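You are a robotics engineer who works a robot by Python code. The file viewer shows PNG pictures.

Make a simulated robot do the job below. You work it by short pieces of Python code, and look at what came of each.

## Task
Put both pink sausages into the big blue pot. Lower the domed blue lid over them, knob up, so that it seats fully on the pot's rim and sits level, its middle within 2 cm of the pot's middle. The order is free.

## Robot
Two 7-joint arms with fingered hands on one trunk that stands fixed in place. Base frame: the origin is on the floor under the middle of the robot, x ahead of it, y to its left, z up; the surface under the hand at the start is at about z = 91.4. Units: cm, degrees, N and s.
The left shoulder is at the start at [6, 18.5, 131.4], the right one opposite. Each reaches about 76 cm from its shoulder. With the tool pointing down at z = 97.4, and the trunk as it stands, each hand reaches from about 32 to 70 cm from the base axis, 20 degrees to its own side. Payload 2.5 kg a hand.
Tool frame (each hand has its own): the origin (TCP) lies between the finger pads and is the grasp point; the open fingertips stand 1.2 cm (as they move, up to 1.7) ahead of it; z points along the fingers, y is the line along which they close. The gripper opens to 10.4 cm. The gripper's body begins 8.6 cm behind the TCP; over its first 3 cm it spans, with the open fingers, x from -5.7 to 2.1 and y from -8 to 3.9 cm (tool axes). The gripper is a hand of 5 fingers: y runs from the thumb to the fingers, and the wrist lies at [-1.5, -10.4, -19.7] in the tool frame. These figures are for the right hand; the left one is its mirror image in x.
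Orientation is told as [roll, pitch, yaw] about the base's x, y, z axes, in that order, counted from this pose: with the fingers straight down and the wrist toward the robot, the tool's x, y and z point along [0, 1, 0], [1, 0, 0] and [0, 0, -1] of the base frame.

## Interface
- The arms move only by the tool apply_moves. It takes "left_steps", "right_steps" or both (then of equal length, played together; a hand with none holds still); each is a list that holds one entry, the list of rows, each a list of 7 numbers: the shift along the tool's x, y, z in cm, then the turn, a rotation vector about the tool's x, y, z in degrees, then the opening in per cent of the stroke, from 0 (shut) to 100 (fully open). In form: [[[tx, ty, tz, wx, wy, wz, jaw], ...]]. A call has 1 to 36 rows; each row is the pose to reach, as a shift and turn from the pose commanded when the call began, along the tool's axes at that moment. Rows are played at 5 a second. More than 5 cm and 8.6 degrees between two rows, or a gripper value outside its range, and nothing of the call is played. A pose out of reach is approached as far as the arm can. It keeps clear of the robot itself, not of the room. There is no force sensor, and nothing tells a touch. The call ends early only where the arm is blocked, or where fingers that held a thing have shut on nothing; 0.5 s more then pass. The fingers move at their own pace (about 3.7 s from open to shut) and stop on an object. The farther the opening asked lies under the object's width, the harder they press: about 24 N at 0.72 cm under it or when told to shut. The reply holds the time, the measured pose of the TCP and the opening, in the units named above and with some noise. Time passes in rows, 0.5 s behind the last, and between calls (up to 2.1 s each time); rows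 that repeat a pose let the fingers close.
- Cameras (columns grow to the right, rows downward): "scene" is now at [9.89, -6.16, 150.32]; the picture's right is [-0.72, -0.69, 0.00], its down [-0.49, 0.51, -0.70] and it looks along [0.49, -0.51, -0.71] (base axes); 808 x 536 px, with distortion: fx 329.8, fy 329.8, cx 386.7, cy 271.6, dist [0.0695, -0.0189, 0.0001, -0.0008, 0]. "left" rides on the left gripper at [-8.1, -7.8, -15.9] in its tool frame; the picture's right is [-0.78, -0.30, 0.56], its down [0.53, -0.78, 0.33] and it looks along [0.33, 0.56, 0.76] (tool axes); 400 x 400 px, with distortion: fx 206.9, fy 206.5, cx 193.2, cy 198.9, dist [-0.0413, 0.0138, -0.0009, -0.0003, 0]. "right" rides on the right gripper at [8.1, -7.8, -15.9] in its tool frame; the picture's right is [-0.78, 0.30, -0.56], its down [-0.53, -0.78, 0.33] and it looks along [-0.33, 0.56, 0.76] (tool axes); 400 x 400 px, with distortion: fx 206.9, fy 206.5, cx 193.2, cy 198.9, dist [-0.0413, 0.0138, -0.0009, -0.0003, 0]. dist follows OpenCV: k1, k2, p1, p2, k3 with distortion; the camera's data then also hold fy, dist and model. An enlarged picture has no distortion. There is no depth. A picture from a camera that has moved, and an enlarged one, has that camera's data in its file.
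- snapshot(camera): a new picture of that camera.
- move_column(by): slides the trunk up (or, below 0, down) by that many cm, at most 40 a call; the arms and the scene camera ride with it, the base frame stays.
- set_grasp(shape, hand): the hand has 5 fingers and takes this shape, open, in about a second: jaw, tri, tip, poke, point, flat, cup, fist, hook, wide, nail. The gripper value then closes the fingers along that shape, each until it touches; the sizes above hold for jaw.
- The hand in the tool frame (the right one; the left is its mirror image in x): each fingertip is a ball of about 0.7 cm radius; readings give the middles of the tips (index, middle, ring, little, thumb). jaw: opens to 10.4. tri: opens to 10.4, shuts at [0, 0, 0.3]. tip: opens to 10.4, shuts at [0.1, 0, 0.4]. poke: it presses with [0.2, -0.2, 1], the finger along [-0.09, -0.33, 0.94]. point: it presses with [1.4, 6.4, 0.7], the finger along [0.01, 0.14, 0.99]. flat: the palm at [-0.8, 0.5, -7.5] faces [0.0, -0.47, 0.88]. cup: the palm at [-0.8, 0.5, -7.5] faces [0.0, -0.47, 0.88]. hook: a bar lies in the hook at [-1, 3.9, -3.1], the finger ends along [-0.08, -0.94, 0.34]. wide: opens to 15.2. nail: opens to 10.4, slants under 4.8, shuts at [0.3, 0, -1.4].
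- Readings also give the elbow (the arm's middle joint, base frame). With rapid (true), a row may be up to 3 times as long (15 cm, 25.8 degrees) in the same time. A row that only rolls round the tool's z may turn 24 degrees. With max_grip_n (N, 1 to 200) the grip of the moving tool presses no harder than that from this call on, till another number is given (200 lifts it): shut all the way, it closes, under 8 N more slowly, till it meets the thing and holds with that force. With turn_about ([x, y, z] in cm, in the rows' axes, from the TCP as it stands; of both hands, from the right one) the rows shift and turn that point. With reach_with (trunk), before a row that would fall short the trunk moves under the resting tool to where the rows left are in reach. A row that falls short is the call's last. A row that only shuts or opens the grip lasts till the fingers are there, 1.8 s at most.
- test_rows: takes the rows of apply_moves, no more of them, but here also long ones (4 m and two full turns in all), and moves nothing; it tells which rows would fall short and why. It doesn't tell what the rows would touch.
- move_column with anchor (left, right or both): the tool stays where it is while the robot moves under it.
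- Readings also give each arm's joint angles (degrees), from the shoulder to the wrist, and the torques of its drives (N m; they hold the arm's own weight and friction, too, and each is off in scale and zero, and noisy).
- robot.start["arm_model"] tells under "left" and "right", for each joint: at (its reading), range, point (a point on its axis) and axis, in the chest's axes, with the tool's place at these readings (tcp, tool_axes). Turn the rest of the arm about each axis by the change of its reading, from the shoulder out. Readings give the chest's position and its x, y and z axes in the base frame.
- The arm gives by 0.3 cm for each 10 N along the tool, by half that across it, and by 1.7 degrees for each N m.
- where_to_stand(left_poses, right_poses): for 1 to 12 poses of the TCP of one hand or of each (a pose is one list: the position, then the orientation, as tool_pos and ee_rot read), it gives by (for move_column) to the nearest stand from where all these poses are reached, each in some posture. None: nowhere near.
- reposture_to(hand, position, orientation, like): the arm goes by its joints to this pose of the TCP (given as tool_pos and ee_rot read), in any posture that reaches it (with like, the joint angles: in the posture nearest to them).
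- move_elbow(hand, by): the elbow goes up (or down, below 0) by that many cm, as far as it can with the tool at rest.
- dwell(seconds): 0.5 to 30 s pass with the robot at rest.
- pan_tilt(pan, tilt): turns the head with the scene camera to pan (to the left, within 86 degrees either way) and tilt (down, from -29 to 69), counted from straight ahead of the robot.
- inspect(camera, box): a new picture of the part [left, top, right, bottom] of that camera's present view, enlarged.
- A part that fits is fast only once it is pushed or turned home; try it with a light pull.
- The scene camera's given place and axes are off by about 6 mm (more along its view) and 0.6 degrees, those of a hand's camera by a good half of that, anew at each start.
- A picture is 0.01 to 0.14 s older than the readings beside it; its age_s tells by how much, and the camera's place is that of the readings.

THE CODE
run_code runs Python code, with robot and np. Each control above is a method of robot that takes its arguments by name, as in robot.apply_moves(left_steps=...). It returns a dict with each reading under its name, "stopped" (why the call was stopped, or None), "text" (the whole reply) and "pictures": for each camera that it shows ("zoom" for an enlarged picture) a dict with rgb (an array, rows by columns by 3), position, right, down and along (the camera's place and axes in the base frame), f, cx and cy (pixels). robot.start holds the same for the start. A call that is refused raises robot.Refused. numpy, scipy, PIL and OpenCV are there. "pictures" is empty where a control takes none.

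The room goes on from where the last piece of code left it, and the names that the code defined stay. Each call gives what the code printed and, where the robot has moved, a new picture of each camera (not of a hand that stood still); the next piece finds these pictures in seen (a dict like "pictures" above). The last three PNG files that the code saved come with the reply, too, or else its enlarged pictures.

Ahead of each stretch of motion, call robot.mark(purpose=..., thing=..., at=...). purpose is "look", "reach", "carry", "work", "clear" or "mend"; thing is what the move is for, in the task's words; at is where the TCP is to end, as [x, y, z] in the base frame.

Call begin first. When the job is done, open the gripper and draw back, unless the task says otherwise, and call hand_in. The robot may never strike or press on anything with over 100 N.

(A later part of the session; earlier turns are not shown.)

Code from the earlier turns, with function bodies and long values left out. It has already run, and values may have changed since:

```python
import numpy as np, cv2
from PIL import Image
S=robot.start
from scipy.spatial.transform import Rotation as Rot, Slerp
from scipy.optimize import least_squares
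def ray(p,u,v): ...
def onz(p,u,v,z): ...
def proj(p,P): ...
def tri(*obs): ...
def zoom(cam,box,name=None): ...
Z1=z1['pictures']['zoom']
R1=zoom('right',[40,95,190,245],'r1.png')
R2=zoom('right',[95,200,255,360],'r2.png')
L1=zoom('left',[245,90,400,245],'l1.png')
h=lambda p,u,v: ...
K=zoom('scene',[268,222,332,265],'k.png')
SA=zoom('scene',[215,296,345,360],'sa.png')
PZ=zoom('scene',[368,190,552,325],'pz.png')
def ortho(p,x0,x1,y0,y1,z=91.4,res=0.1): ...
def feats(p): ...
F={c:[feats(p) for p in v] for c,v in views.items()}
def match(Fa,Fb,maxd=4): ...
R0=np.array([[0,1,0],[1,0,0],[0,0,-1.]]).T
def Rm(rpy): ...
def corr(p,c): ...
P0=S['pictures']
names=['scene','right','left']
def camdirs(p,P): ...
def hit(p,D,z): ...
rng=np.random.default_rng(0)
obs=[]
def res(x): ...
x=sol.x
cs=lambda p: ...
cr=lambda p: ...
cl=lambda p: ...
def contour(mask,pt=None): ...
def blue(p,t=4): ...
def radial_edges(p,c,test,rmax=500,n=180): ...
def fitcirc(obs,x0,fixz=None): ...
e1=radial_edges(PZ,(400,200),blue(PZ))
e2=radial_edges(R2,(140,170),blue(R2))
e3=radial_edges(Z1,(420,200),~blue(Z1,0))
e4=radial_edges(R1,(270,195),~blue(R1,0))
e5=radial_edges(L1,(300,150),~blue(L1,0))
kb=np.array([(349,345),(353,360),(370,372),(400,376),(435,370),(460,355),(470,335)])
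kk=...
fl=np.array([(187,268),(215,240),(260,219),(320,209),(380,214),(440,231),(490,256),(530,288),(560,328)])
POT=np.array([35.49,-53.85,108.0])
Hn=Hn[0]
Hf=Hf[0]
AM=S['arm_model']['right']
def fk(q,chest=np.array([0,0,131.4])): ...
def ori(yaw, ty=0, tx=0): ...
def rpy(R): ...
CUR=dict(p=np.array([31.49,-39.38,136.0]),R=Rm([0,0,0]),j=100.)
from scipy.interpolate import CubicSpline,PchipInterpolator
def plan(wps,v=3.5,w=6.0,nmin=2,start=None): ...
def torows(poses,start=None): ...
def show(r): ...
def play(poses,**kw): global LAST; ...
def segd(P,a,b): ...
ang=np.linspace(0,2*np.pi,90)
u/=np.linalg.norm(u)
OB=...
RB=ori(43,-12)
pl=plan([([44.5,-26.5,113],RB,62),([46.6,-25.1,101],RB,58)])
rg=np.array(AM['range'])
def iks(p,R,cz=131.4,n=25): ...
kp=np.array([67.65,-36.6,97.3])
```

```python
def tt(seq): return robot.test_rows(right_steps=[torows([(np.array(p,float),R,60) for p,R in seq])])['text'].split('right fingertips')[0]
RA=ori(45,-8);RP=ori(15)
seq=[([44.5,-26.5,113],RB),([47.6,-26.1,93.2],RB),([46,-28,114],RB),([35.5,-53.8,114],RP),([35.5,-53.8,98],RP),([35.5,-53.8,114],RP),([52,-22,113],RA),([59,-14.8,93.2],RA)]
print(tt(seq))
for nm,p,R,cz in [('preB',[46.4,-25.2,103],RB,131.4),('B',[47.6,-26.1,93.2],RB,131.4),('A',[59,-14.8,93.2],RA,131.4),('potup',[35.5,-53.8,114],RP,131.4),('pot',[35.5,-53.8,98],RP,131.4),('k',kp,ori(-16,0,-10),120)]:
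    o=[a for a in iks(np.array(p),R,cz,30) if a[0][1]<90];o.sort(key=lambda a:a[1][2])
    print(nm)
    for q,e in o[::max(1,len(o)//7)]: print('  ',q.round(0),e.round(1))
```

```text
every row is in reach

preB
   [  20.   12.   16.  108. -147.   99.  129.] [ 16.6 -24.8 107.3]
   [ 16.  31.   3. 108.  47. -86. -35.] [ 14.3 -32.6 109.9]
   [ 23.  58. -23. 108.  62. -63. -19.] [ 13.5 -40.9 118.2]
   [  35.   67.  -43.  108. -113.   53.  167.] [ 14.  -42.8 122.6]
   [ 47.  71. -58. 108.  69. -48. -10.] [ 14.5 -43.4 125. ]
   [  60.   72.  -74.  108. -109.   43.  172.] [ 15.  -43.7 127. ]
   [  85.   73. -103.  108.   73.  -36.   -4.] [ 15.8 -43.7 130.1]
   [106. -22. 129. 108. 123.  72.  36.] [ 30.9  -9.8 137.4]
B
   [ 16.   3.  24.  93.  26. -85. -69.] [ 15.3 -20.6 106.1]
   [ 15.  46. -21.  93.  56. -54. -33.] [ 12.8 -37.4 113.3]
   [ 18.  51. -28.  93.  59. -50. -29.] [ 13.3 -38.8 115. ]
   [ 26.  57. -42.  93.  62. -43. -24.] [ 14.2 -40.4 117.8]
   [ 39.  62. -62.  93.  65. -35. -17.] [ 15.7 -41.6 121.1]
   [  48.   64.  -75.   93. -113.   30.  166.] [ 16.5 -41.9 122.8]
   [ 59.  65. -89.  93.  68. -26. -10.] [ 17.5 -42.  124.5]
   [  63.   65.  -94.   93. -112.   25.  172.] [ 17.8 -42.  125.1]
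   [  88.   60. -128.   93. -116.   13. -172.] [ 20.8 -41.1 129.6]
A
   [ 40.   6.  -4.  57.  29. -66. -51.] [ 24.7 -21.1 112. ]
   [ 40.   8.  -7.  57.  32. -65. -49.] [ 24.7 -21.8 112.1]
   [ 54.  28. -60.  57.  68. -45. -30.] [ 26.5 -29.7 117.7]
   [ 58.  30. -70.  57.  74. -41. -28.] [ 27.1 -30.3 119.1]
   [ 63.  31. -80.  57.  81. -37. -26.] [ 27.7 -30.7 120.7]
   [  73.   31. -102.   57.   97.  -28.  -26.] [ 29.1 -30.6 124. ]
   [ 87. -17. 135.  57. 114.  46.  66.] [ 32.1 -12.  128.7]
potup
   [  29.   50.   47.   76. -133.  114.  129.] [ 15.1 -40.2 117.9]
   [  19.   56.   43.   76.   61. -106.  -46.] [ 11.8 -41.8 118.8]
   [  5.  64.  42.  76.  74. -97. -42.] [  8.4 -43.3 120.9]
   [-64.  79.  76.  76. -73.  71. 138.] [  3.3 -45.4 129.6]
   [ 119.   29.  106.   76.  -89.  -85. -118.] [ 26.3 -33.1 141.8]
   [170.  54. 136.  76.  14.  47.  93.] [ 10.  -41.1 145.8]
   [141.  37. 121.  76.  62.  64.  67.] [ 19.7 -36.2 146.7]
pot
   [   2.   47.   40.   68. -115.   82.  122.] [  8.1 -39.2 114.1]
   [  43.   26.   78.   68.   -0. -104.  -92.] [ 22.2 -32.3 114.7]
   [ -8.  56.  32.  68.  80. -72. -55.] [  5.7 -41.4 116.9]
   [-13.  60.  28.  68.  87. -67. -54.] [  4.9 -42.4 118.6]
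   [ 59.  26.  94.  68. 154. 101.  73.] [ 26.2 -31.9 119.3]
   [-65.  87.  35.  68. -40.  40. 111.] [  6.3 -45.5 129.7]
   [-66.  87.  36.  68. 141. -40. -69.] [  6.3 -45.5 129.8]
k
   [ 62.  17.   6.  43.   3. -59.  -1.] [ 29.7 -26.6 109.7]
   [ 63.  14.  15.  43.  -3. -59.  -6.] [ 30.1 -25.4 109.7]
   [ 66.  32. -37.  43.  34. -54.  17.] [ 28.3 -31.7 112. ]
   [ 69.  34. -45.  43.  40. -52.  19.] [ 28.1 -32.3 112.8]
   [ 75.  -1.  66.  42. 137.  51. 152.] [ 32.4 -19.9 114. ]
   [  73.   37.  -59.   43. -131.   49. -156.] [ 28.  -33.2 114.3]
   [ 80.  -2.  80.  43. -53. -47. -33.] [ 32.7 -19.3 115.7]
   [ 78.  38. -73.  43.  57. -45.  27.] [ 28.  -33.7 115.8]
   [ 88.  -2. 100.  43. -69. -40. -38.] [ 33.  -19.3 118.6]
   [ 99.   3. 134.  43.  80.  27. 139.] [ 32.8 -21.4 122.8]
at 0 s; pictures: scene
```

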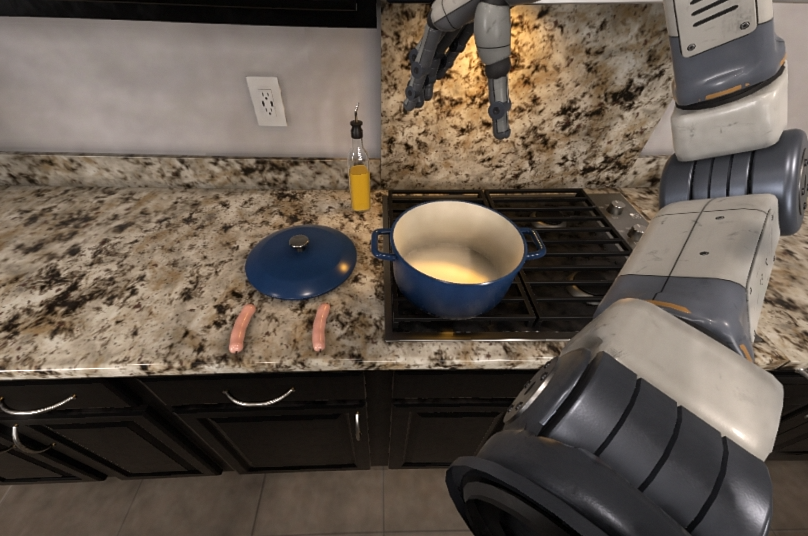

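```python
pl=plan([([43.0,-26.5,114],RB,50),([46.2,-24.7,102],RB,47)])
robot.mark(purpose='reach',thing='pink sausage',at=[47.6,-26.1,93.2])
r=play(pl)
```

```text
stopped None
clock 3.2
right_tool_pos [46.06, -24.79, 101.92]
right_ee_rot [-11.8, 0.0, 43.1]
right_grip_width 4.87
right_fingertips [[0.64, 3.12, 0.34], [-1.12, 3.05, 0.44], [-2.66, 3.27, -0.01], [-4.34, 3.39, -1.11], [0.02, -3.43, 0.25]]
right_joint angles [-59.4, 120.0, 28.0, 108.6, 69.6, -16.1, 13.6]
right_joint torques [7.62, 2.48, 4.04, -0.26, -0.16, 0.67, 0.13]
right_elbow [19.28, -41.45, 137.13]
chest position [0.03, 0.01, 131.49]
cmd [ 46.2 -24.7 102. ] [-12.   0.  43.]
at 3 s; pictures: scene, right
```

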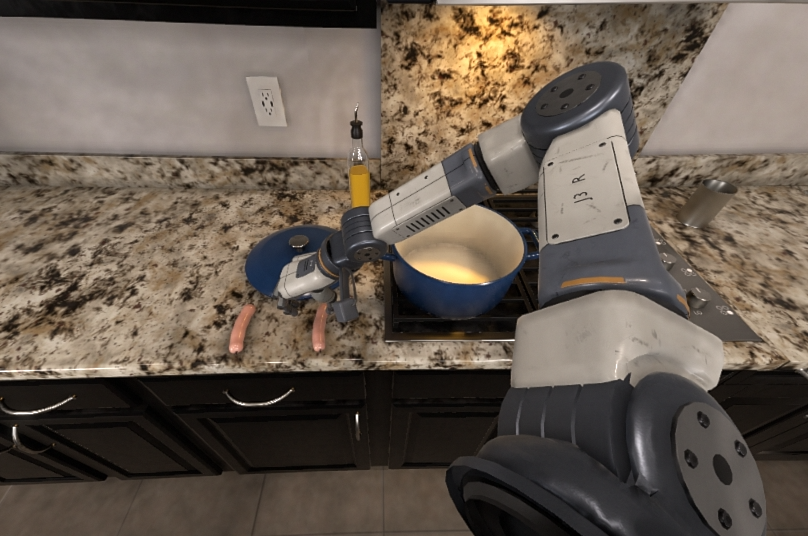

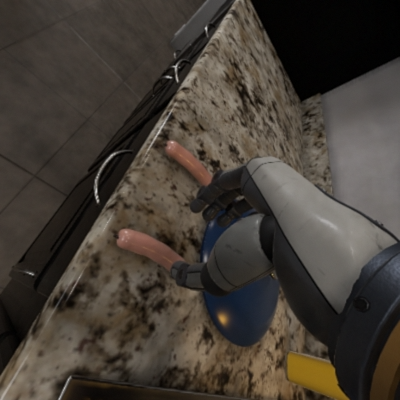

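```python
R3=zoom('right',[105,130,275,300],'r3.png')
S3=zoom('scene',[255,240,385,330],'s3.png')
L3=zoom('left',[300,150,400,280],'l3.png')
R3b=zoom('right',[60,200,260,400]);R3c=zoom('right',[150,20,320,190])
F3=[feats(p) for p in (R3,R3b,R3c)]
for c in ('scene','left','right'):
    try:
        m=match(F[c],F3);print(c,len(m),(m[:,1]-m[:,0]).mean(0),m[:,0].min(0),m[:,0].max(0))
        m=m[np.linalg.norm(m[:,1]-R3['position'],axis=1)<45]
        m=m[rng.choice(len(m),min(200,len(m)),replace=False)]
        obs.append((c,P0[c],camdirs(P0[c],m[:,0]),'right',R3,camdirs(R3,m[:,1])))
    except Exception as e: print(e)
sol=least_squares(res,x);x=sol.x;sd=np.sqrt(np.diag(np.linalg.inv(sol.jac.T@sol.jac)))
print(x[:18].reshape(3,6),x[18],sd[18],sol.cost)
C={n:x[6*i:6*i+6] for i,n in enumerate(names)};ZT=x[18]
print('knob top',tri((cs(Z1),412,103),h(cr(R1),620,335),h(cl(L1),695,187)))
print('A near',tri((cs(Z1),207,480),h(cr(R1),71,263),h(cl(L1),354,724)))
print('B near',tri((cs(Z1),485,476),h(cr(R1),140,551)))
print('B far',tri((cs(Z1),507,314),h(cr(R1),388,515)))
print('pot inner',fitcirc([(cs(PZ),e1),(cr(R2),e2)],[35,-45,110,12]))
```

```text
scene 2356 [-0.13 -0.41  0.  ] [ 37.76 -52.2   91.4 ] [123.97  21.34  91.4 ]
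left 3176 [1.57 0.63 0.  ] [ 45.41 -28.38  91.4 ] [121.76  31.3   91.4 ]
right 2331 [0.49 0.36 0.  ] [ 37.6 -56.1  91.4] [122.55  23.83  91.4 ]
[[-0.07 -0.23  0.52 -0.01  0.42 -0.54]
 [-0.3   0.24  0.01  0.1   0.   -0.1 ]
 [-0.14 -0.08  0.61  0.14 -0.06 -0.01]] 91.65862827364107 0.10838882513362816 27.319647182821207
knob top (array([ 67.56, -36.63,  98.49]), [0.05, 0.02, 0.03])
A near (array([ 54.58, -11.66,  92.65]), [0.05, 0.08, 0.05])
B near (array([ 43.08, -22.93,  92.87]), [0.0, 0.0])
B far (array([ 51.62, -31.47,  92.91]), [0.01, 0.01])
pot inner (array([ 35.5 , -53.85, 108.01,  12.86]), np.float64(0.026073181180835903))
at 3 s; pictures: r3.png, s3.png, l3.png
```

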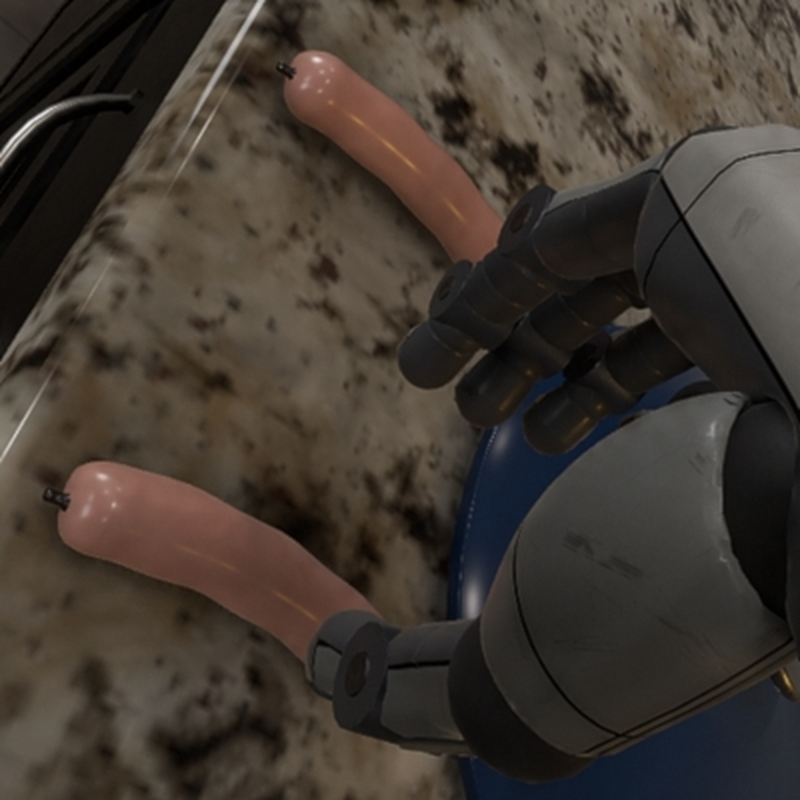

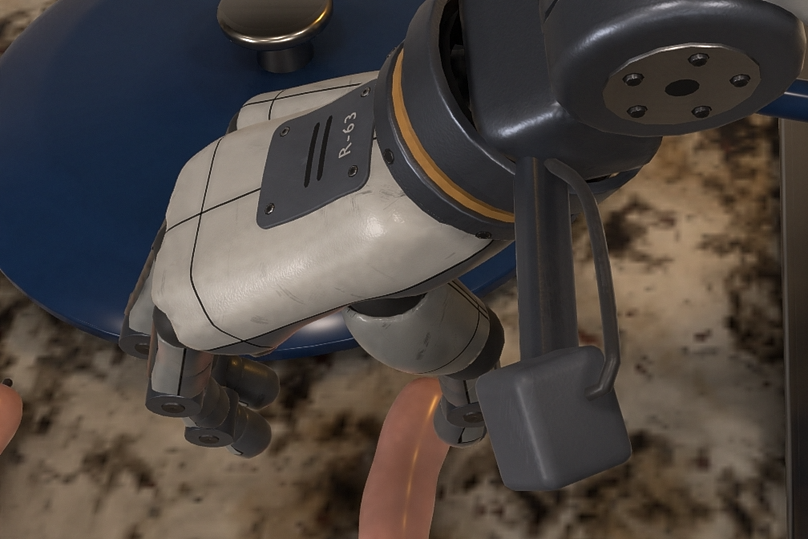

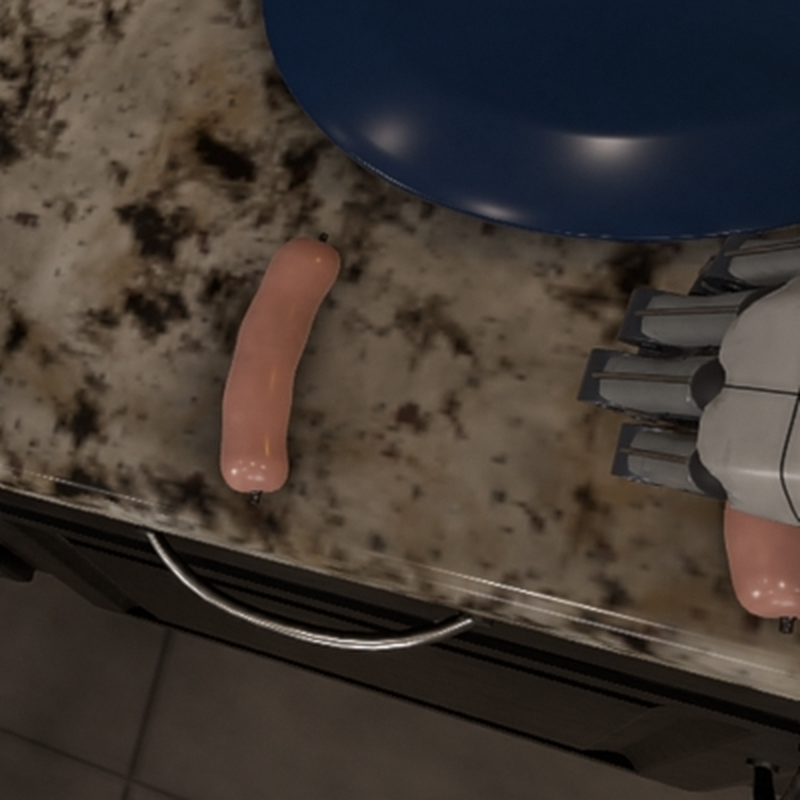

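```python
print('B near',tri((cs(Z1),485,476),h(cr(R3),50,496)),'A near',tri((cs(Z1),207,480),h(cr(R3),283,69)))
print('B mid',onz(cr(R3),*h(0,255,570)[1:],92.85))
RB2=ori(45,-8);pB=np.array([47.75,-26.15,92.9])
print(tt([(pB,RB2),([45,-28,114],RB2),([35.5,-53.8,114],RP),([35.5,-53.8,98],RP),([35.5,-53.8,114],RP),([52,-22,113],RA),([59,-14.8,93.2],RA)]))
pl=plan([(pB,RB2,47)],v=2.0)
pl+=[(pB,RB2,0)]*2
t=robot.test_rows(right_steps=[torows(pl)])['text'];print(t)
if 'every row' in t:
    robot.mark(purpose='reach',thing='pink sausage',at=pB.tolist())
    r=play(pl,max_grip_n=10)
    _=zoom('right',[105,130,275,300],'r4.png')
```

```text
B near (array([ 43.03, -22.91,  92.93]), [0.01, 0.01]) A near (array([ 54.53, -11.62,  92.68]), [0.01, 0.01])
B mid [ 48.17 -26.61  92.85]
right hand would fall short: row 1, 7 (row 1: joint 1, 2 at its end (1 is at the shoulder); short by 2.4 cm and 1.0 degrees; another posture of the arm reaches the last pose; with reach_with the robot looks for a place from which the rows are in reach)

right hand would fall short: row 5, 6, 7, 8, 9 (row 5: joint 1, 2 at its end (1 is at the shoulder); short by 0.7 cm and 0.0 degrees; another posture of the arm reaches the last pose; with reach_with the robot looks for a place from which the rows are in reach)
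right fingertips at the last pose, as now bent (base frame): [[49.5, -23.6, 92.4], [50.7, -24.8, 92.7], [51.9, -25.8, 93.3], [53.0, -26.6, 94.7], [45.4, -28.5, 92.6]]
at 3 s; pictures: scene
```

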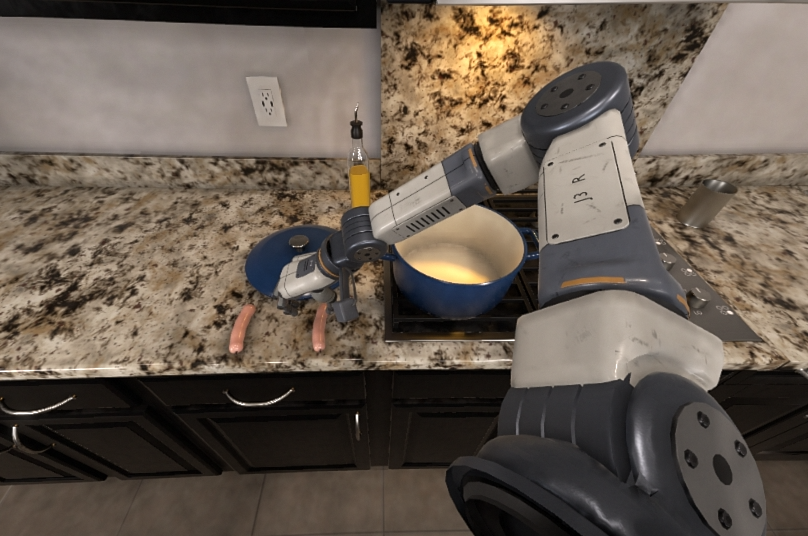

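```python
t=tt([(pB+[0,0,6],RB2)]);print(t)
if 'every row' in t:
    robot.mark(purpose='reach',thing='pink sausage',at=pB.tolist())
    r=robot.move_column(by=-6);show(r);CUR['p']=CUR['p']+[0,0,-6]
    assert np.linalg.norm(np.array(r['right_tool_pos'])-CUR['p'])<0.5
    pl=plan([(pB,RB2,47)],v=2.0)
    pl+=[(pB,RB2,0)]*2
    t=robot.test_rows(right_steps=[torows(pl)])['text'];print(t)
    if 'every row' in t:
        r=play(pl,max_grip_n=10)
        _=zoom('right',[105,130,275,300],'r4.png')
```

```text
every row is in reach

stopped None
clock 4.5
right_tool_pos [46.06, -24.76, 95.92]
right_ee_rot [-11.9, 0.1, 43.0]
right_grip_width 4.89
right_fingertips [[0.64, 3.12, 0.34], [-1.12, 3.05, 0.44], [-2.66, 3.27, -0.01], [-4.34, 3.39, -1.11], [0.02, -3.43, 0.25]]
right_joint angles [-59.1, 120.3, 27.4, 108.6, 68.9, -15.7, 14.6]
right_joint torques [6.86, 3.39, 4.16, -0.74, -0.17, 0.67, 0.13]
right_elbow [19.16, -41.27, 131.46]
chest position [-0.06, -0.04, 125.4]
every row is in reach
right fingertips at the last pose, as now bent (base frame): [[49.4, -23.6, 92.3], [50.6, -24.8, 92.6], [51.8, -25.8, 93.2], [52.9, -26.6, 94.6], [45.3, -28.5, 92.5]]
stopped None
clock 7.6
right_tool_pos [47.6, -26.13, 92.75]
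right_ee_rot [-8.1, -0.1, 44.9]
right_grip_width 1.97
right_fingertips [[0.61, 1.55, 0.45], [-1.12, 1.73, 0.38], [-2.77, 1.2, 0.02], [-4.3, 1.28, -1.21], [0.1, -1.79, 0.26]]
right_joint angles [-59.2, 143.8, 3.4, 96.2, 72.6, 14.6, 28.8]
right_joint torques [8.24, 2.03, 2.36, -1.69, 0.16, 0.54, 0.12]
right_elbow [25.93, -34.62, 134.59]
chest position [-0.04, 0.01, 125.32]
cmd [ 47.75 -26.15  92.9 ] [-8.  0. 45.]
at 8 s; pictures: scene, right, left, r4.png
```

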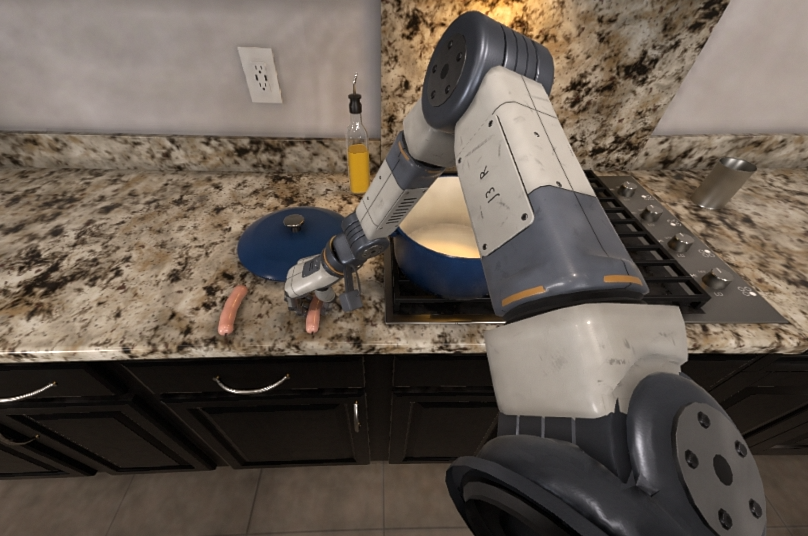

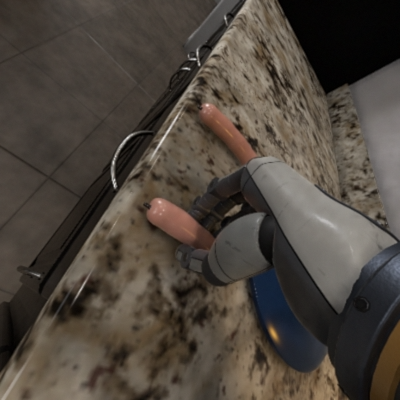

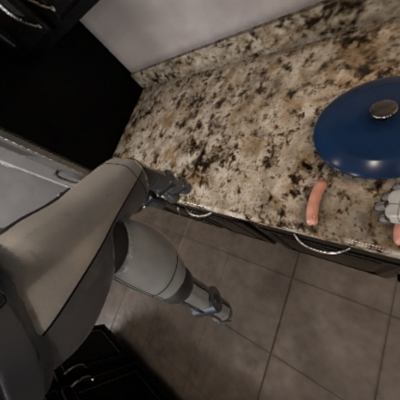

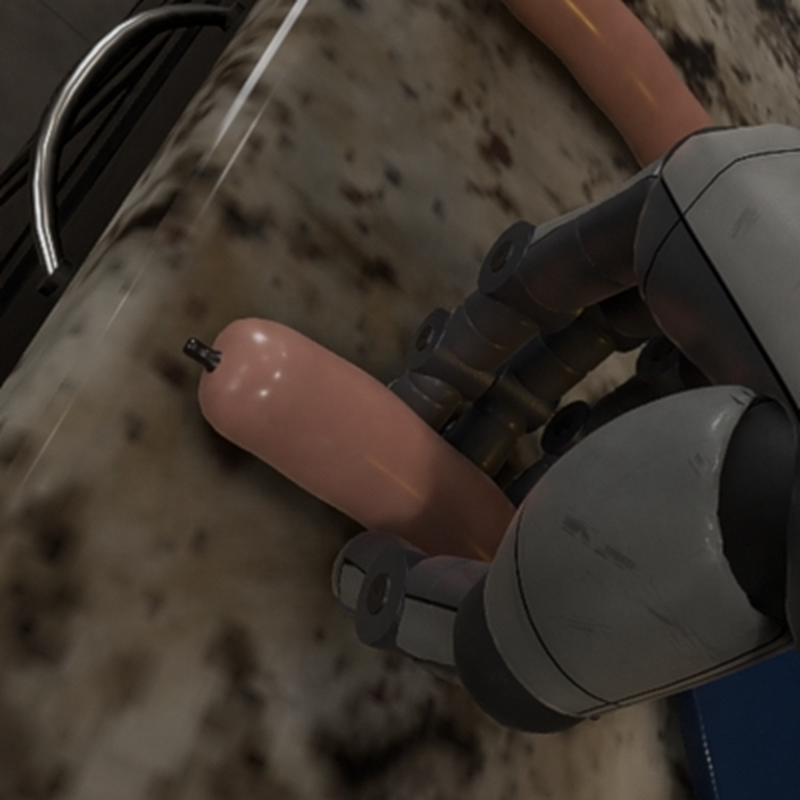

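```python
RP=ori(10,-8)
ey=RP[:,1];ex=np.array([-ey[1],ey[0],0])
d1=np.r_[POT[:2],0]+4.3*ey+0.5*ex
pl=plan([([47.2,-25.9,98],RB2,0),([43.5,-31,112],ori(38,-8),0),([40.8,-43,116],ori(22,-8),0),(d1+[0,0,112],RP,0)],v=3.5)
t=robot.test_rows(right_steps=[torows(pl+[(d1+[0,0,97.8],RP,0)])])['text'];print(len(pl),d1,t)
if 'every row' in t:
    robot.mark(purpose='carry',thing='pink sausage',at=(d1+[0,0,97.8]).tolist())
    r=play(pl)
    R5=zoom('right',[40,120,320,400],'r5.png')
```

```text
15 [ 39.64 -52.61   0.  ] right hand would fall short: row 8, 9, 10, 11, 12, 13, 14, 15, 16 (row 8: the arm would meet the robot's body; short by 2.9 cm and 4.0 degrees; another posture of the arm reaches the last pose; with reach_with the robot looks for a place from which the rows are in reach)
right fingertips at the last pose, as now bent (base frame): [[41.0, -51.8, 97.2], [41.4, -53.5, 97.5], [41.2, -55.2, 98.1], [41.5, -56.4, 99.5], [37.9, -52.9, 97.4]]
at 8 s; pictures: scene
```

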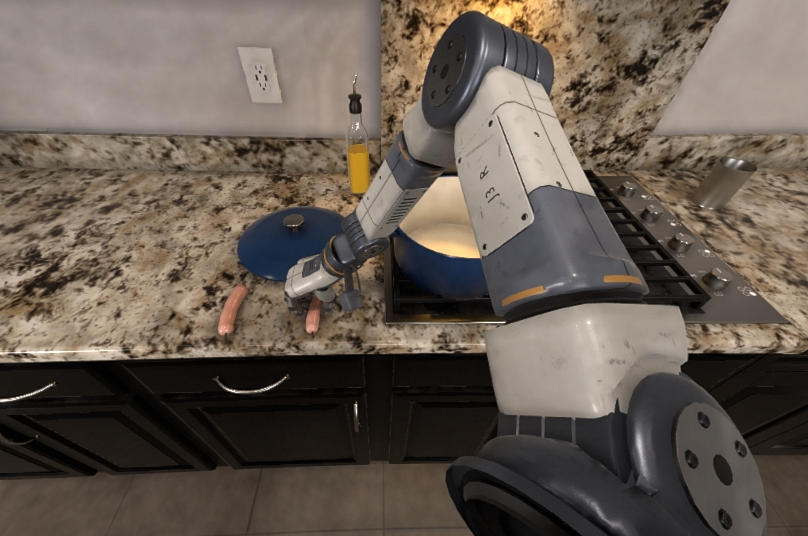

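```python
def T(pl): return robot.test_rows(right_steps=[torows(pl)])['text'].split('right fingertips')[0].strip()
cands={}
for nm,w in dict(
 a=[([47.7,-26.2,98],RB2,0),([47.5,-30,111],ori(40,-4),0),([44,-42,114],ori(28,-6),0),(d1+[0,0,111],RP,0)],
 b=[([47.7,-26.2,98],RB2,0),([49,-30,111],ori(45,0),0),([45,-43,114],ori(40,0),0),(d1+[0,0,111],ori(30,-4),0)],
 c=[([47.2,-25.9,98],RB2,0),([43.5,-31,112],ori(38,-8),0),([40.8,-43,116],ori(22,-8),0),(d1+[0,0,112],RP,0)]).items():
    for v in (3.5,2.5):
        pl=plan(w,v=v);cands[nm,v]=pl;print(nm,v,len(pl),T(pl+[(d1+[0,0,97.8],w[-1][1],0)]))
```

```text
a 3.5 15 every row is in reach
a 2.5 20 every row is in reach
b 3.5 15 every row is in reach
b 2.5 20 every row is in reach
c 3.5 15 right hand would fall short: row 8, 9, 10, 11, 12, 13, 14, 15, 16 (row 8: the arm would meet the robot's body; short by 2.9 cm and 4.0 degrees; another posture of the arm reaches the last pose; with reach_with the robot looks for a place from which the rows are in reach)
c 2.5 20 right hand would fall short: row 10, 11, 12, 13, 14, 15, 16, 17, 18, 19, 20, 21 (row 10: the arm would meet the robot's body; short by 1.4 cm and 2.0 degrees; another posture of the arm reaches the last pose; with reach_with the robot looks for a place from which the rows are in reach)
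at 8 s; pictures: scene
```

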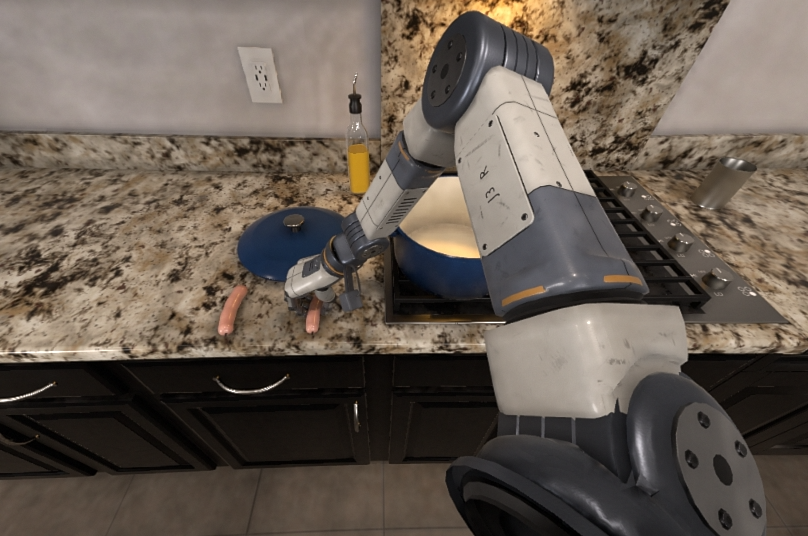

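```python
robot.mark(purpose='carry',thing='pink sausage',at=(d1+[0,0,97.8]).tolist())
r=play(cands['a',3.5])
R5=zoom('right',[0,100,300,400],'r5.png')
S5=zoom('scene',[370,120,570,310],'s5.png')
```

```text
stopped None
clock 11.2
right_tool_pos [39.6, -52.6, 110.9]
right_ee_rot [-7.9, 0.2, 10.0]
right_grip_width 1.73
right_fingertips [[0.59, 1.48, 0.37], [-0.97, 1.57, 0.42], [-2.74, 1.11, -0.04], [-4.32, 1.11, -1.25], [0.03, -1.87, 0.31]]
right_joint angles [-16.0, 138.1, -41.1, 84.1, 23.4, 34.9, 93.1]
right_joint torques [4.85, 9.5, 1.84, -3.41, 0.39, -0.29, 0.13]
right_elbow [12.67, -37.58, 143.64]
chest position [-0.01, 0.05, 125.43]
cmd [ 39.64 -52.61 111.  ] [-8.  0. 10.]
at 11 s; pictures: scene, right, r5.png, s5.png
```

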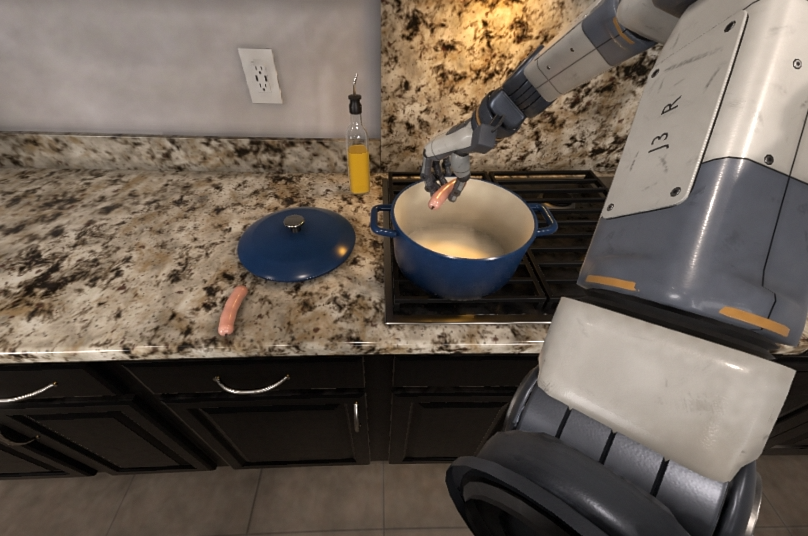

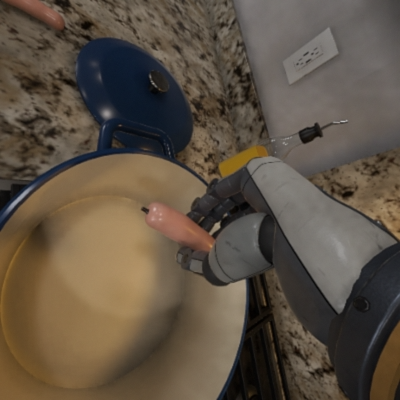

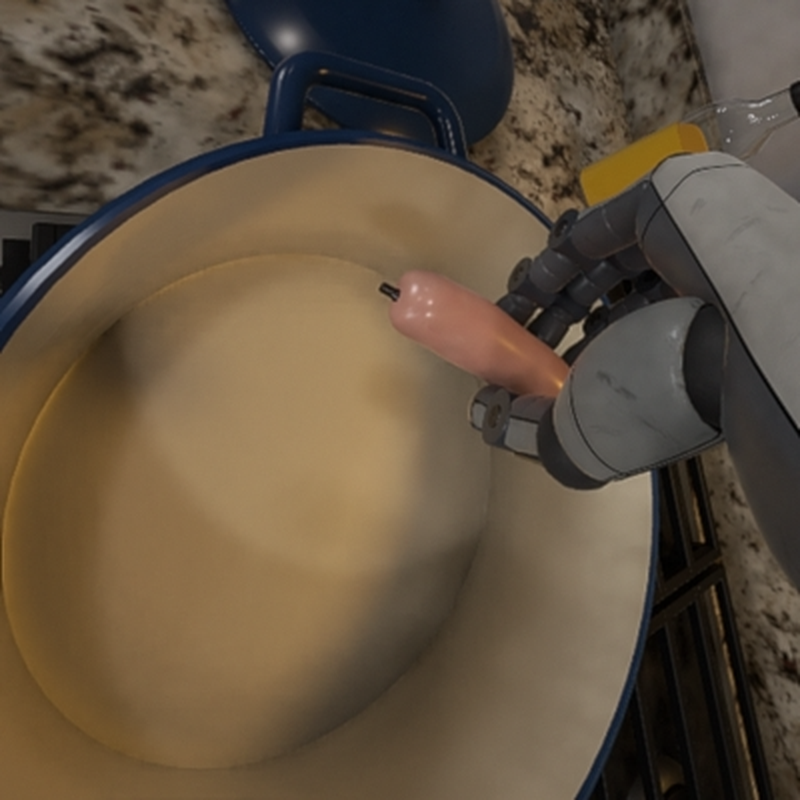

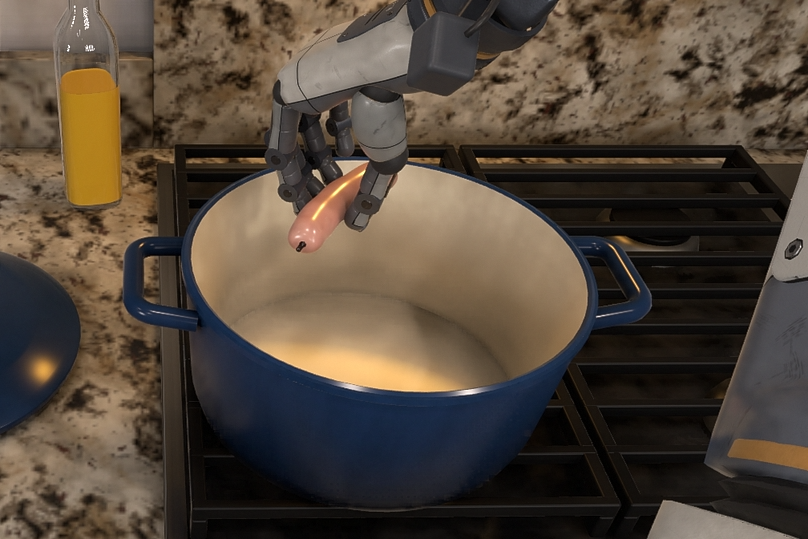

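```python
fl2=(np.array([(290,254),(200,270),(120,320),(50,397),(10,490),(5,580),(40,680),(110,748),(200,769),(300,745),(400,672),(470,570),(370,271)])-0.5)/2
print('floor',fitcirc([(cs(PZ),fl),(cr(R5),fl2)],[35.5,-53.8,96,11.7]))
e6=radial_edges(R5,(130,250),blue(R5))
print('rim',fitcirc([(cs(PZ),e1),(cr(R2),e2),(cr(R5),e6)],[35.5,-53.8,108,12.8]))
print('tip of sausage',tri((cs(S5),300,247),h(cr(R5),386,290)))
for z in (97.8,):
    pl=plan([(d1+[0,0,z],RP,0)],v=2.5);print(T(pl))
    print(tt([(d1+[0,0,z],RP),(d1+[0,0,113],RP),([52,-25,113],RA),([59,-14.8,93.0],RA)]))
```

```text
floor (array([ 35.69, -54.12,  96.19,  11.72]), np.float64(0.05472167506920034))
rim (array([ 35.49, -53.83, 108.04,  12.86]), np.float64(0.034855116447772616))
tip of sausage (array([ 37.92, -47.4 , 110.96]), [0.04, 0.04])
every row is in reach
right hand would fall short: row 4 (row 4: joint 1, 2 at its end (1 is at the shoulder); short by 7.2 cm and 0.0 degrees; another posture of the arm reaches the last pose; with reach_with the robot looks for a place from which the rows are in reach)
at 11 s; pictures: scene
```

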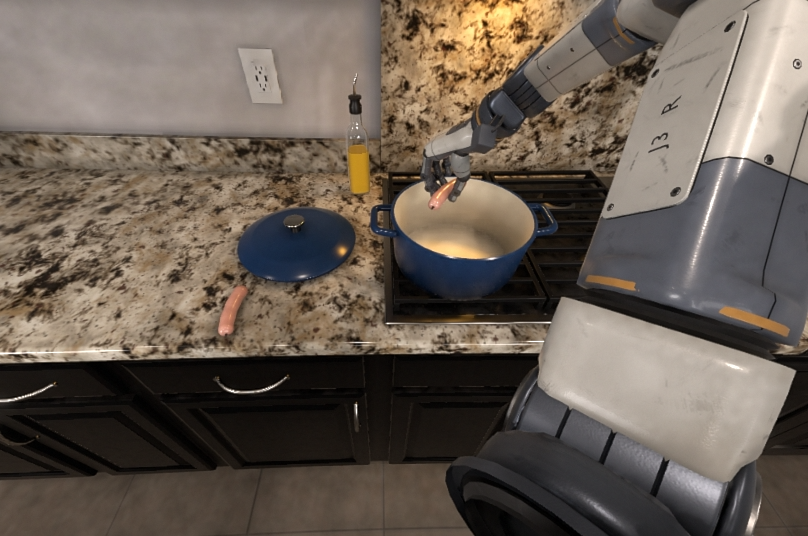

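```python
p=d1+[0,0,97.75]
r=play(plan([(p,RP,0)],v=2.8)+[(p,RP,47)])
Q_in=r['right_joint angles']
robot.mark(purpose='clear',thing='pink sausage',at=(d1+[0,1,113]).tolist())
r=play(plan([(d1+[0,0,103],RP,47),(d1+[0,1,113],RP,47)],v=3.8))
```

```text
stopped None
clock 13.9
right_tool_pos [39.3, -52.61, 97.75]
right_ee_rot [-7.9, 0.2, 10.1]
right_grip_width 4.85
right_fingertips [[0.63, 3.13, 0.34], [-1.15, 3.11, 0.42], [-2.71, 3.22, 0.08], [-4.28, 3.42, -1.26], [0.01, -3.28, 0.33]]
right_joint angles [-27.4, 118.5, -29.4, 82.8, 20.6, 19.8, 82.6]
right_joint torques [5.5, 9.0, 2.64, -2.62, 0.3, -0.04, 0.09]
right_elbow [12.93, -42.85, 135.3]
chest position [-0.01, 0.06, 125.43]
cmd [ 39.64 -52.61  97.75] [-8.  0. 10.]
stopped None
clock 15.7
right_tool_pos [39.42, -51.53, 113.12]
right_ee_rot [-8.0, 0.2, 10.0]
right_grip_width 4.87
right_fingertips [[0.63, 3.13, 0.34], [-1.15, 3.11, 0.42], [-2.71, 3.22, 0.08], [-4.28, 3.42, -1.26], [0.01, -3.28, 0.33]]
right_joint angles [-15.6, 143.4, -43.2, 86.0, 28.0, 37.2, 92.1]
right_joint torques [4.91, 8.64, 1.21, -3.86, 0.43, -0.16, 0.09]
right_elbow [13.05, -35.79, 145.13]
chest position [-0.01, 0.07, 125.39]
cmd [ 39.64 -51.61 113.  ] [-8.  0. 10.]
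at 16 s; pictures: scene, right
```

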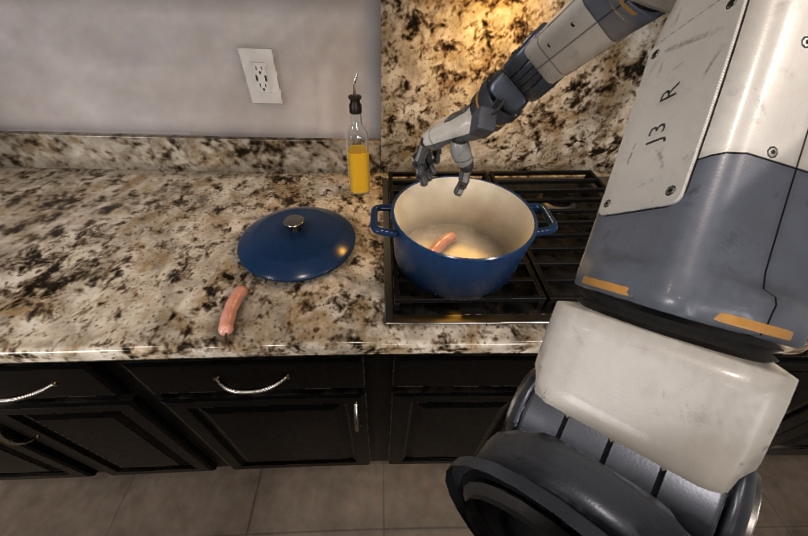

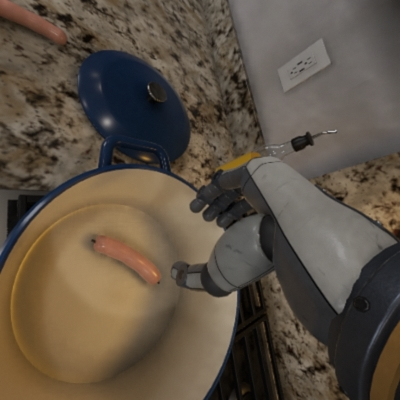

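```python
q0=np.array(LAST['right_joint angles']);ch=np.array([0,0,125.4])
print(fk(q0,ch)[0])
RA=ori(45,-8)
pre=np.array([56.5,-16,112])
o=[a for a in iks(pre,RA,125.4,50) if a[0][1]<90];o.sort(key=lambda a:a[1][2])
for q,e in o:
    path=np.array([fk(q0+(q-q0)*t,ch)[0] for t in np.linspace(0,1,21)])
    dev=max(segd(P[None],path[0],path[-1]) for P in path)
    print(q.round(0),e.round(0),'dev',round(dev,1),'minz',path[:,2].min().round(1),'mid',path[10].round(0))
```

```text
[ 39.57 -51.6  113.08]
[  59.    6.    2.   81.   26. -107.  -38.] [ 30. -21. 113.] dev 16.3 minz 104.1 mid [ 53. -56. 106.]
[  62.   -9.   20.   81.    2. -111.  -54.] [ 30. -15. 114.] dev 16.6 minz 107.6 mid [ 55. -57. 111.]
[ 61.  21. -18.  81.  47. -98. -25.] [ 29. -28. 115.] dev 16.2 minz 101.8 mid [ 51. -56. 104.]
[ 61.  22. -19.  81.  48. -97. -24.] [ 29. -28. 115.] dev 16.2 minz 101.8 mid [ 51. -56. 104.]
[ 62.  25. -23.  81.  52. -95. -22.] [ 29. -29. 115.] dev 16.1 minz 101.5 mid [ 50. -56. 104.]
[ 63.  26. -25.  81.  54. -93. -21.] [ 29. -30. 116.] dev 16.1 minz 101.4 mid [ 50. -56. 104.]
[ 66.  31. -33.  81.  60. -88. -18.] [ 28. -31. 117.] dev 16.1 minz 101.1 mid [ 49. -56. 103.]
[  70.  -23.   42.   81.  -22. -108.  -71.] [ 30.  -9. 118.] dev 19.3 minz 110.2 mid [ 56. -59. 120.]
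[ 74.  38. -49.  81.  71. -80. -14.] [ 28. -34. 120.] dev 15.9 minz 100.6 mid [ 48. -57. 103.]
[ 74.  38. -50.  81.  71. -79. -14.] [ 28. -34. 121.] dev 15.9 minz 100.6 mid [ 48. -57. 103.]
[ 74.  38. -50.  81.  72. -79. -14.] [ 28. -34. 121.] dev 15.9 minz 100.6 mid [ 48. -57. 103.]
[ 76.  40. -54.  81.  74. -77. -13.] [ 27. -34. 121.] dev 15.9 minz 100.4 mid [ 47. -57. 103.]
[ 77.  40. -56.  81.  75. -76. -13.] [ 27. -35. 122.] dev 15.9 minz 100.4 mid [ 47. -57. 103.]
[ 80.  41. -60.  81.  78. -74. -12.] [ 27. -35. 123.] dev 15.9 minz 100.2 mid [ 47. -57. 102.]
[ 84.  43. -67.  81. -99.  70. 168.] [ 27. -36. 124.] dev 14.7 minz 99.5 mid [ 38. -39. 100.]
[ 84.  43. -67.  81.  82. -70. -12.] [ 27. -36. 124.] dev 16.0 minz 100.0 mid [ 47. -57. 102.]
[ 84.  43. -67.  81.  82. -70. -12.] [ 27. -36. 124.] dev 16.0 minz 100.0 mid [ 47. -57. 102.]
[ 85.  43. -68.  81.  82. -70. -11.] [ 27. -36. 124.] dev 16.0 minz 99.9 mid [ 47. -57. 102.]
[ 87.  44. -73.  81.  84. -67. -11.] [ 27. -36. 125.] dev 16.0 minz 99.7 mid [ 46. -57. 102.]
[ 89.  44. -75.  81. -94.  66. 169.] [ 27. -36. 126.] dev 14.8 minz 99.3 mid [ 38. -39. 100.]
[ 95.  45. -84.  81.  91. -62. -11.] [ 26. -36. 127.] dev 16.2 minz 99.1 mid [ 46. -56. 101.]
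[ 95.  45. -85.  81. -89.  62. 169.] [ 26. -36. 127.] dev 15.0 minz 99.0 mid [ 38. -39. 100.]
[100.  45. -93.  81.  95. -58. -11.] [ 26. -36. 129.] dev 16.5 minz 98.6 mid [ 45. -56. 100.]
[ 105.   45. -100.   81.  100.  -54.  -12.] [ 26. -36. 130.] dev 16.9 minz 98.0 mid [ 45. -55.  99.]
[ 110.   44. -107.   81.  -76.   51.  167.] [ 26. -36. 132.] dev 15.9 minz 97.9 mid [ 39. -39.  98.]
[ 110.   44. -107.   81.  -76.   51.  167.] [ 26. -36. 132.] dev 15.9 minz 97.9 mid [ 39. -39.  98.]
[ 119.   41. -122.   81.  115.  -44.  -16.] [ 25. -35. 135.] dev 18.1 minz 96.0 mid [ 45. -52.  97.]
[ 129.   34. -141.   81.  135.  -35.  -26.] [ 25. -32. 139.] dev 19.9 minz 93.5 mid [ 46. -49.  94.]
[ 130.   32. -144.   81.  140.  -34.  -29.] [ 25. -32. 139.] dev 20.3 minz 93.0 mid [ 46. -48.  94.]
[127. -23. 139.  81.  89.  62.  79.] [ 27.  -9. 140.] dev 60.9 minz 102.5 mid [ -4. -57. 155.]
[ 131.   31. -146.   81.  143.  -33.  -31.] [ 25. -31. 140.] dev 20.6 minz 92.6 mid [ 46. -47.  93.]
[131. -19. 146.  81.  83.  57.  80.] [ 27. -11. 141.] dev 63.2 minz 101.0 mid [ -7. -56. 155.]
at 16 s; pictures: none, as the robot has not moved
```

```python
def jac(q,ch):
    p,R,pts=fk(q,ch);J=np.zeros((6,7));E=np.zeros(7)
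    for i in range(7):
        d=q.copy();d[i]+=1e-3;a,B,pp=fk(d,ch)
        J[:3,i]=(a-p)/1e-3;J[3:,i]=20*Rot.from_matrix(B@R.T).as_rotvec()/1e-3;E[i]=(pp[3][2]-pts[3][2])/1e-3
    return p,R,pts,J,E
def settle(q,p0,Rr,ch):
    for _ in range(6):
        p,R,pts,J,E=jac(q,ch);e=np.r_[p0-p,20*Rot.from_matrix(Rr@R.T).as_rotvec()]
        if np.linalg.norm(e)<1e-3:break
        q=q+J.T@np.linalg.solve(J@J.T+1e-5*np.eye(6),e)
    return q
def nullpath(q,ch,n=90):
    p0,Rr,_=fk(q,ch);prev=None;out=[]
    for k in range(n):
        p,R,pts,J,E=jac(q,ch);v=np.linalg.svd(J)[2][-1]
        if (prev is None and v@E>0) or (prev is not None and v@prev<0): v=-v
        prev=v;out.append((q.copy(),pts[3]));q=settle(q+4*v,p0,Rr,ch)
    return out
for q,e in nullpath(q0,ch)[::5]: print(q.round(0),e.round(1))
```

```text
[-16. 143. -43.  86.  28.  37.  92.] [ 13.  -35.7 145.1]
[-10. 139. -40.  86.  13.  35. 102.] [ 11.  -37.3 144.3]
[ -5. 134. -37.  86.  -2.  34. 113.] [  9.3 -38.7 143.1]
[ -0. 129. -34.  86. -17.  35. 124.] [  7.7 -40.1 141.6]
[  6. 124. -31.  86. -32.  38. 134.] [  6.3 -41.5 139.7]
[ 13. 118. -30.  86. -47.  43. 143.] [  5.1 -42.9 137.2]
[ 22. 111. -29.  86. -60.  49. 149.] [  4.3 -44.1 134.1]
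[ 35. 104. -33.  86. -70.  56. 153.] [  4.1 -44.9 131. ]
[ 50. 100. -42.  86. -77.  62. 155.] [  4.3 -45.3 128.8]
[ 65.  98. -54.  86. -81.  65. 156.] [  4.5 -45.5 127.4]
[ 80.  97. -66.  86. -83.  67. 156.] [  4.7 -45.5 126.4]
[ 95.  96. -79.  86. -85.  69. 156.] [  4.9 -45.6 125.7]
[110.  96. -92.  86. -87.  71. 157.] [  5.1 -45.6 125. ]
[ 125.   97. -105.   86.  -89.   73.  157.] [  5.4 -45.6 124.3]
[ 140.   97. -118.   86.  -91.   75.  157.] [  5.7 -45.5 123.5]
[ 156.   99. -130.   86.  -94.   77.  157.] [  6.1 -45.4 122.5]
[ 171.  101. -141.   86.  -98.   81.  156.] [  6.9 -45.2 121.1]
[ 186.  107. -149.   86. -104.   88.  155.] [  8.4 -44.7 118.9]
at 16 s; pictures: none, as the robot has not moved
```

```python
print('cabinet corner',tri((cs(P0['scene']),377,28),(cr(P0['right']),313,141)))
Image.fromarray(np.clip((P0['right']['rgb'][:250,200:]/255.)**0.5*255,0,255).astype(np.uint8)).resize((800,1000),Image.LANCZOS).save('c1.png')
Image.fromarray(np.clip((P0['scene']['rgb'][:100,300:700]/255.)**0.6*255,0,255).astype(np.uint8)).resize((1200,300),Image.LANCZOS).save('c2.png')
HP=np.array([[0.6,3.8,1],[-4.3,4,-.5],[-2,4,1],[0,-4,1],[8.1,-7.8,-14],[-5.8,4,-6],[-5.8,-5,-11],[2,-7,-7],[-1.5,-13,-17]])
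def clear(q,ch):
    p,R,pts=fk(q,ch);Hh=p+HP@R.T
    dr=np.maximum(0,np.linalg.norm(Hh[:,:2]-POT[:2],axis=1)-13.6);dz=np.maximum(0,Hh[:,2]-108)
    c=min(np.hypot(dr,dz).min(),np.linalg.norm(Hh[:,None]-OB[None],axis=2).min()-0.8,Hh[:,2].min()-98.5)
    return c,p,Hh
rs=[]
for pe in ([56,-17,112],[56,-17,120],[56,-20,126],[52,-25,120],[50,-30,120],[48,-35,122],[44,-42,122],[46,-38,116],[56,-26,120]):
  for Re in ((45,-8,0),(25,-8,0),(25,-8,-20),(10,-8,-20),(45,-8,-20)):
    q=np.array([74,38,-50,81,71,-79,-14.]);pa,Ra,_=fk(q,ch);sl=Slerp([0,1],Rot.from_matrix([Ra,ori(*Re)]))
    for t in np.linspace(0,1,8): q=settle(q,pa+(np.array(pe)-pa)*t,sl(t).as_matrix(),ch)
    for qq,e in nullpath(q,ch,28)[::3]:
        if (qq<rg[:,0]+5).any() or (qq>rg[:,1]-5).any(): continue
        L=[clear(q0+(qq-q0)*t,ch) for t in np.linspace(0,1,15)];path=np.array([a[1] for a in L])
        dev=max(segd(P[None],path[0],path[-1]) for P in path)
        rs.append((min(a[0] for a in L),dev,pe,Re,qq,path))
rs.sort(key=lambda a:-a[0])
for a in rs[:25]: print(round(a[0],1),round(a[1],1),a[2],a[3],a[4].round(0),a[5][7].round(0))
```

```text
cabinet corner (array([ 59.53, -55.52, 138.52]), [0.32, 0.32])
4.0 13.1 [48, -35, 122] (25, -8, 0) [  71.   58.  -22.   88.   71. -102.  -13.] [ 46. -62. 116.]
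4.0 13.3 [48, -35, 122] (25, -8, 0) [  68.   53.  -14.   88.   65. -107.  -15.] [ 47. -61. 116.]
4.0 10.2 [48, -35, 122] (25, -8, -20) [ 55.  84. -27. 100.  97. -61. -15.] [ 47. -56. 118.]
4.0 10.3 [48, -35, 122] (25, -8, -20) [ 48.  82. -18. 100.  95. -63. -15.] [ 48. -55. 118.]
4.0 10.4 [48, -35, 122] (25, -8, -20) [ 43.  78. -10. 100.  91. -67. -14.] [ 49. -54. 118.]
4.0 10.6 [48, -35, 122] (25, -8, -20) [ 40.  73.  -2. 100.  87. -73. -15.] [ 50. -54. 118.]
4.0 10.9 [48, -35, 122] (25, -8, -20) [ 40.  66.   3. 100.  82. -80. -15.] [ 51. -53. 117.]
4.0 8.2 [48, -35, 122] (10, -8, -20) [ 58.  85. -31. 110.  78. -63.  11.] [ 47. -54. 117.]
4.0 8.4 [48, -35, 122] (10, -8, -20) [ 51.  83. -22. 110.  77. -64.  10.] [ 48. -53. 117.]
4.0 8.7 [48, -35, 122] (10, -8, -20) [ 44.  80. -13. 110.  75. -68.  10.] [ 49. -52. 117.]
4.0 13.8 [48, -35, 122] (45, -8, -20) [ 60.  74. -24.  83. 109. -77. -43.] [ 45. -62. 118.]
4.0 13.7 [48, -35, 122] (45, -8, -20) [ 55.  70. -16.  83. 104. -81. -42.] [ 47. -61. 118.]
4.0 13.7 [48, -35, 122] (45, -8, -20) [ 53.  65.  -8.  83.  99. -86. -41.] [ 48. -61. 118.]
4.0 13.9 [48, -35, 122] (45, -8, -20) [ 52.  60.  -1.  83.  93. -91. -40.] [ 48. -60. 118.]
4.0 14.2 [48, -35, 122] (45, -8, -20) [ 52.  55.   5.  83.  86. -97. -40.] [ 49. -60. 118.]
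4.0 14.7 [48, -35, 122] (45, -8, -20) [  54.   49.   11.   83.   80. -103.  -41.] [ 49. -60. 119.]
4.0 15.3 [48, -35, 122] (45, -8, -20) [  56.   43.   16.   83.   73. -108.  -42.] [ 50. -60. 119.]
4.0 19.3 [44, -42, 122] (45, -8, 0) [  79.   71.  -35.   72.   93. -101.  -45.] [ 40. -69. 119.]
4.0 19.1 [44, -42, 122] (45, -8, 0) [  75.   68.  -25.   72.   89. -104.  -45.] [ 41. -69. 119.]
4.0 19.0 [44, -42, 122] (45, -8, 0) [  71.   64.  -17.   72.   83. -108.  -45.] [ 42. -68. 120.]
4.0 16.1 [44, -42, 122] (25, -8, 0) [ 76.  76. -35.  84.  87. -93. -22.] [ 42. -66. 119.]
4.0 15.9 [44, -42, 122] (25, -8, 0) [ 70.  73. -26.  84.  84. -97. -22.] [ 43. -65. 119.]
4.0 15.8 [44, -42, 122] (25, -8, 0) [  66.   69.  -17.   84.   79. -101.  -23.] [ 44. -64. 120.]
4.0 15.8 [44, -42, 122] (25, -8, 0) [  63.   65.   -9.   84.   74. -105.  -24.] [ 45. -64. 120.]
4.0 13.3 [44, -42, 122] (25, -8, -20) [ 48. 101. -32.  93. 123. -53. -37.] [ 44. -61. 121.]
at 16 s; pictures: c1.png, c2.png
```

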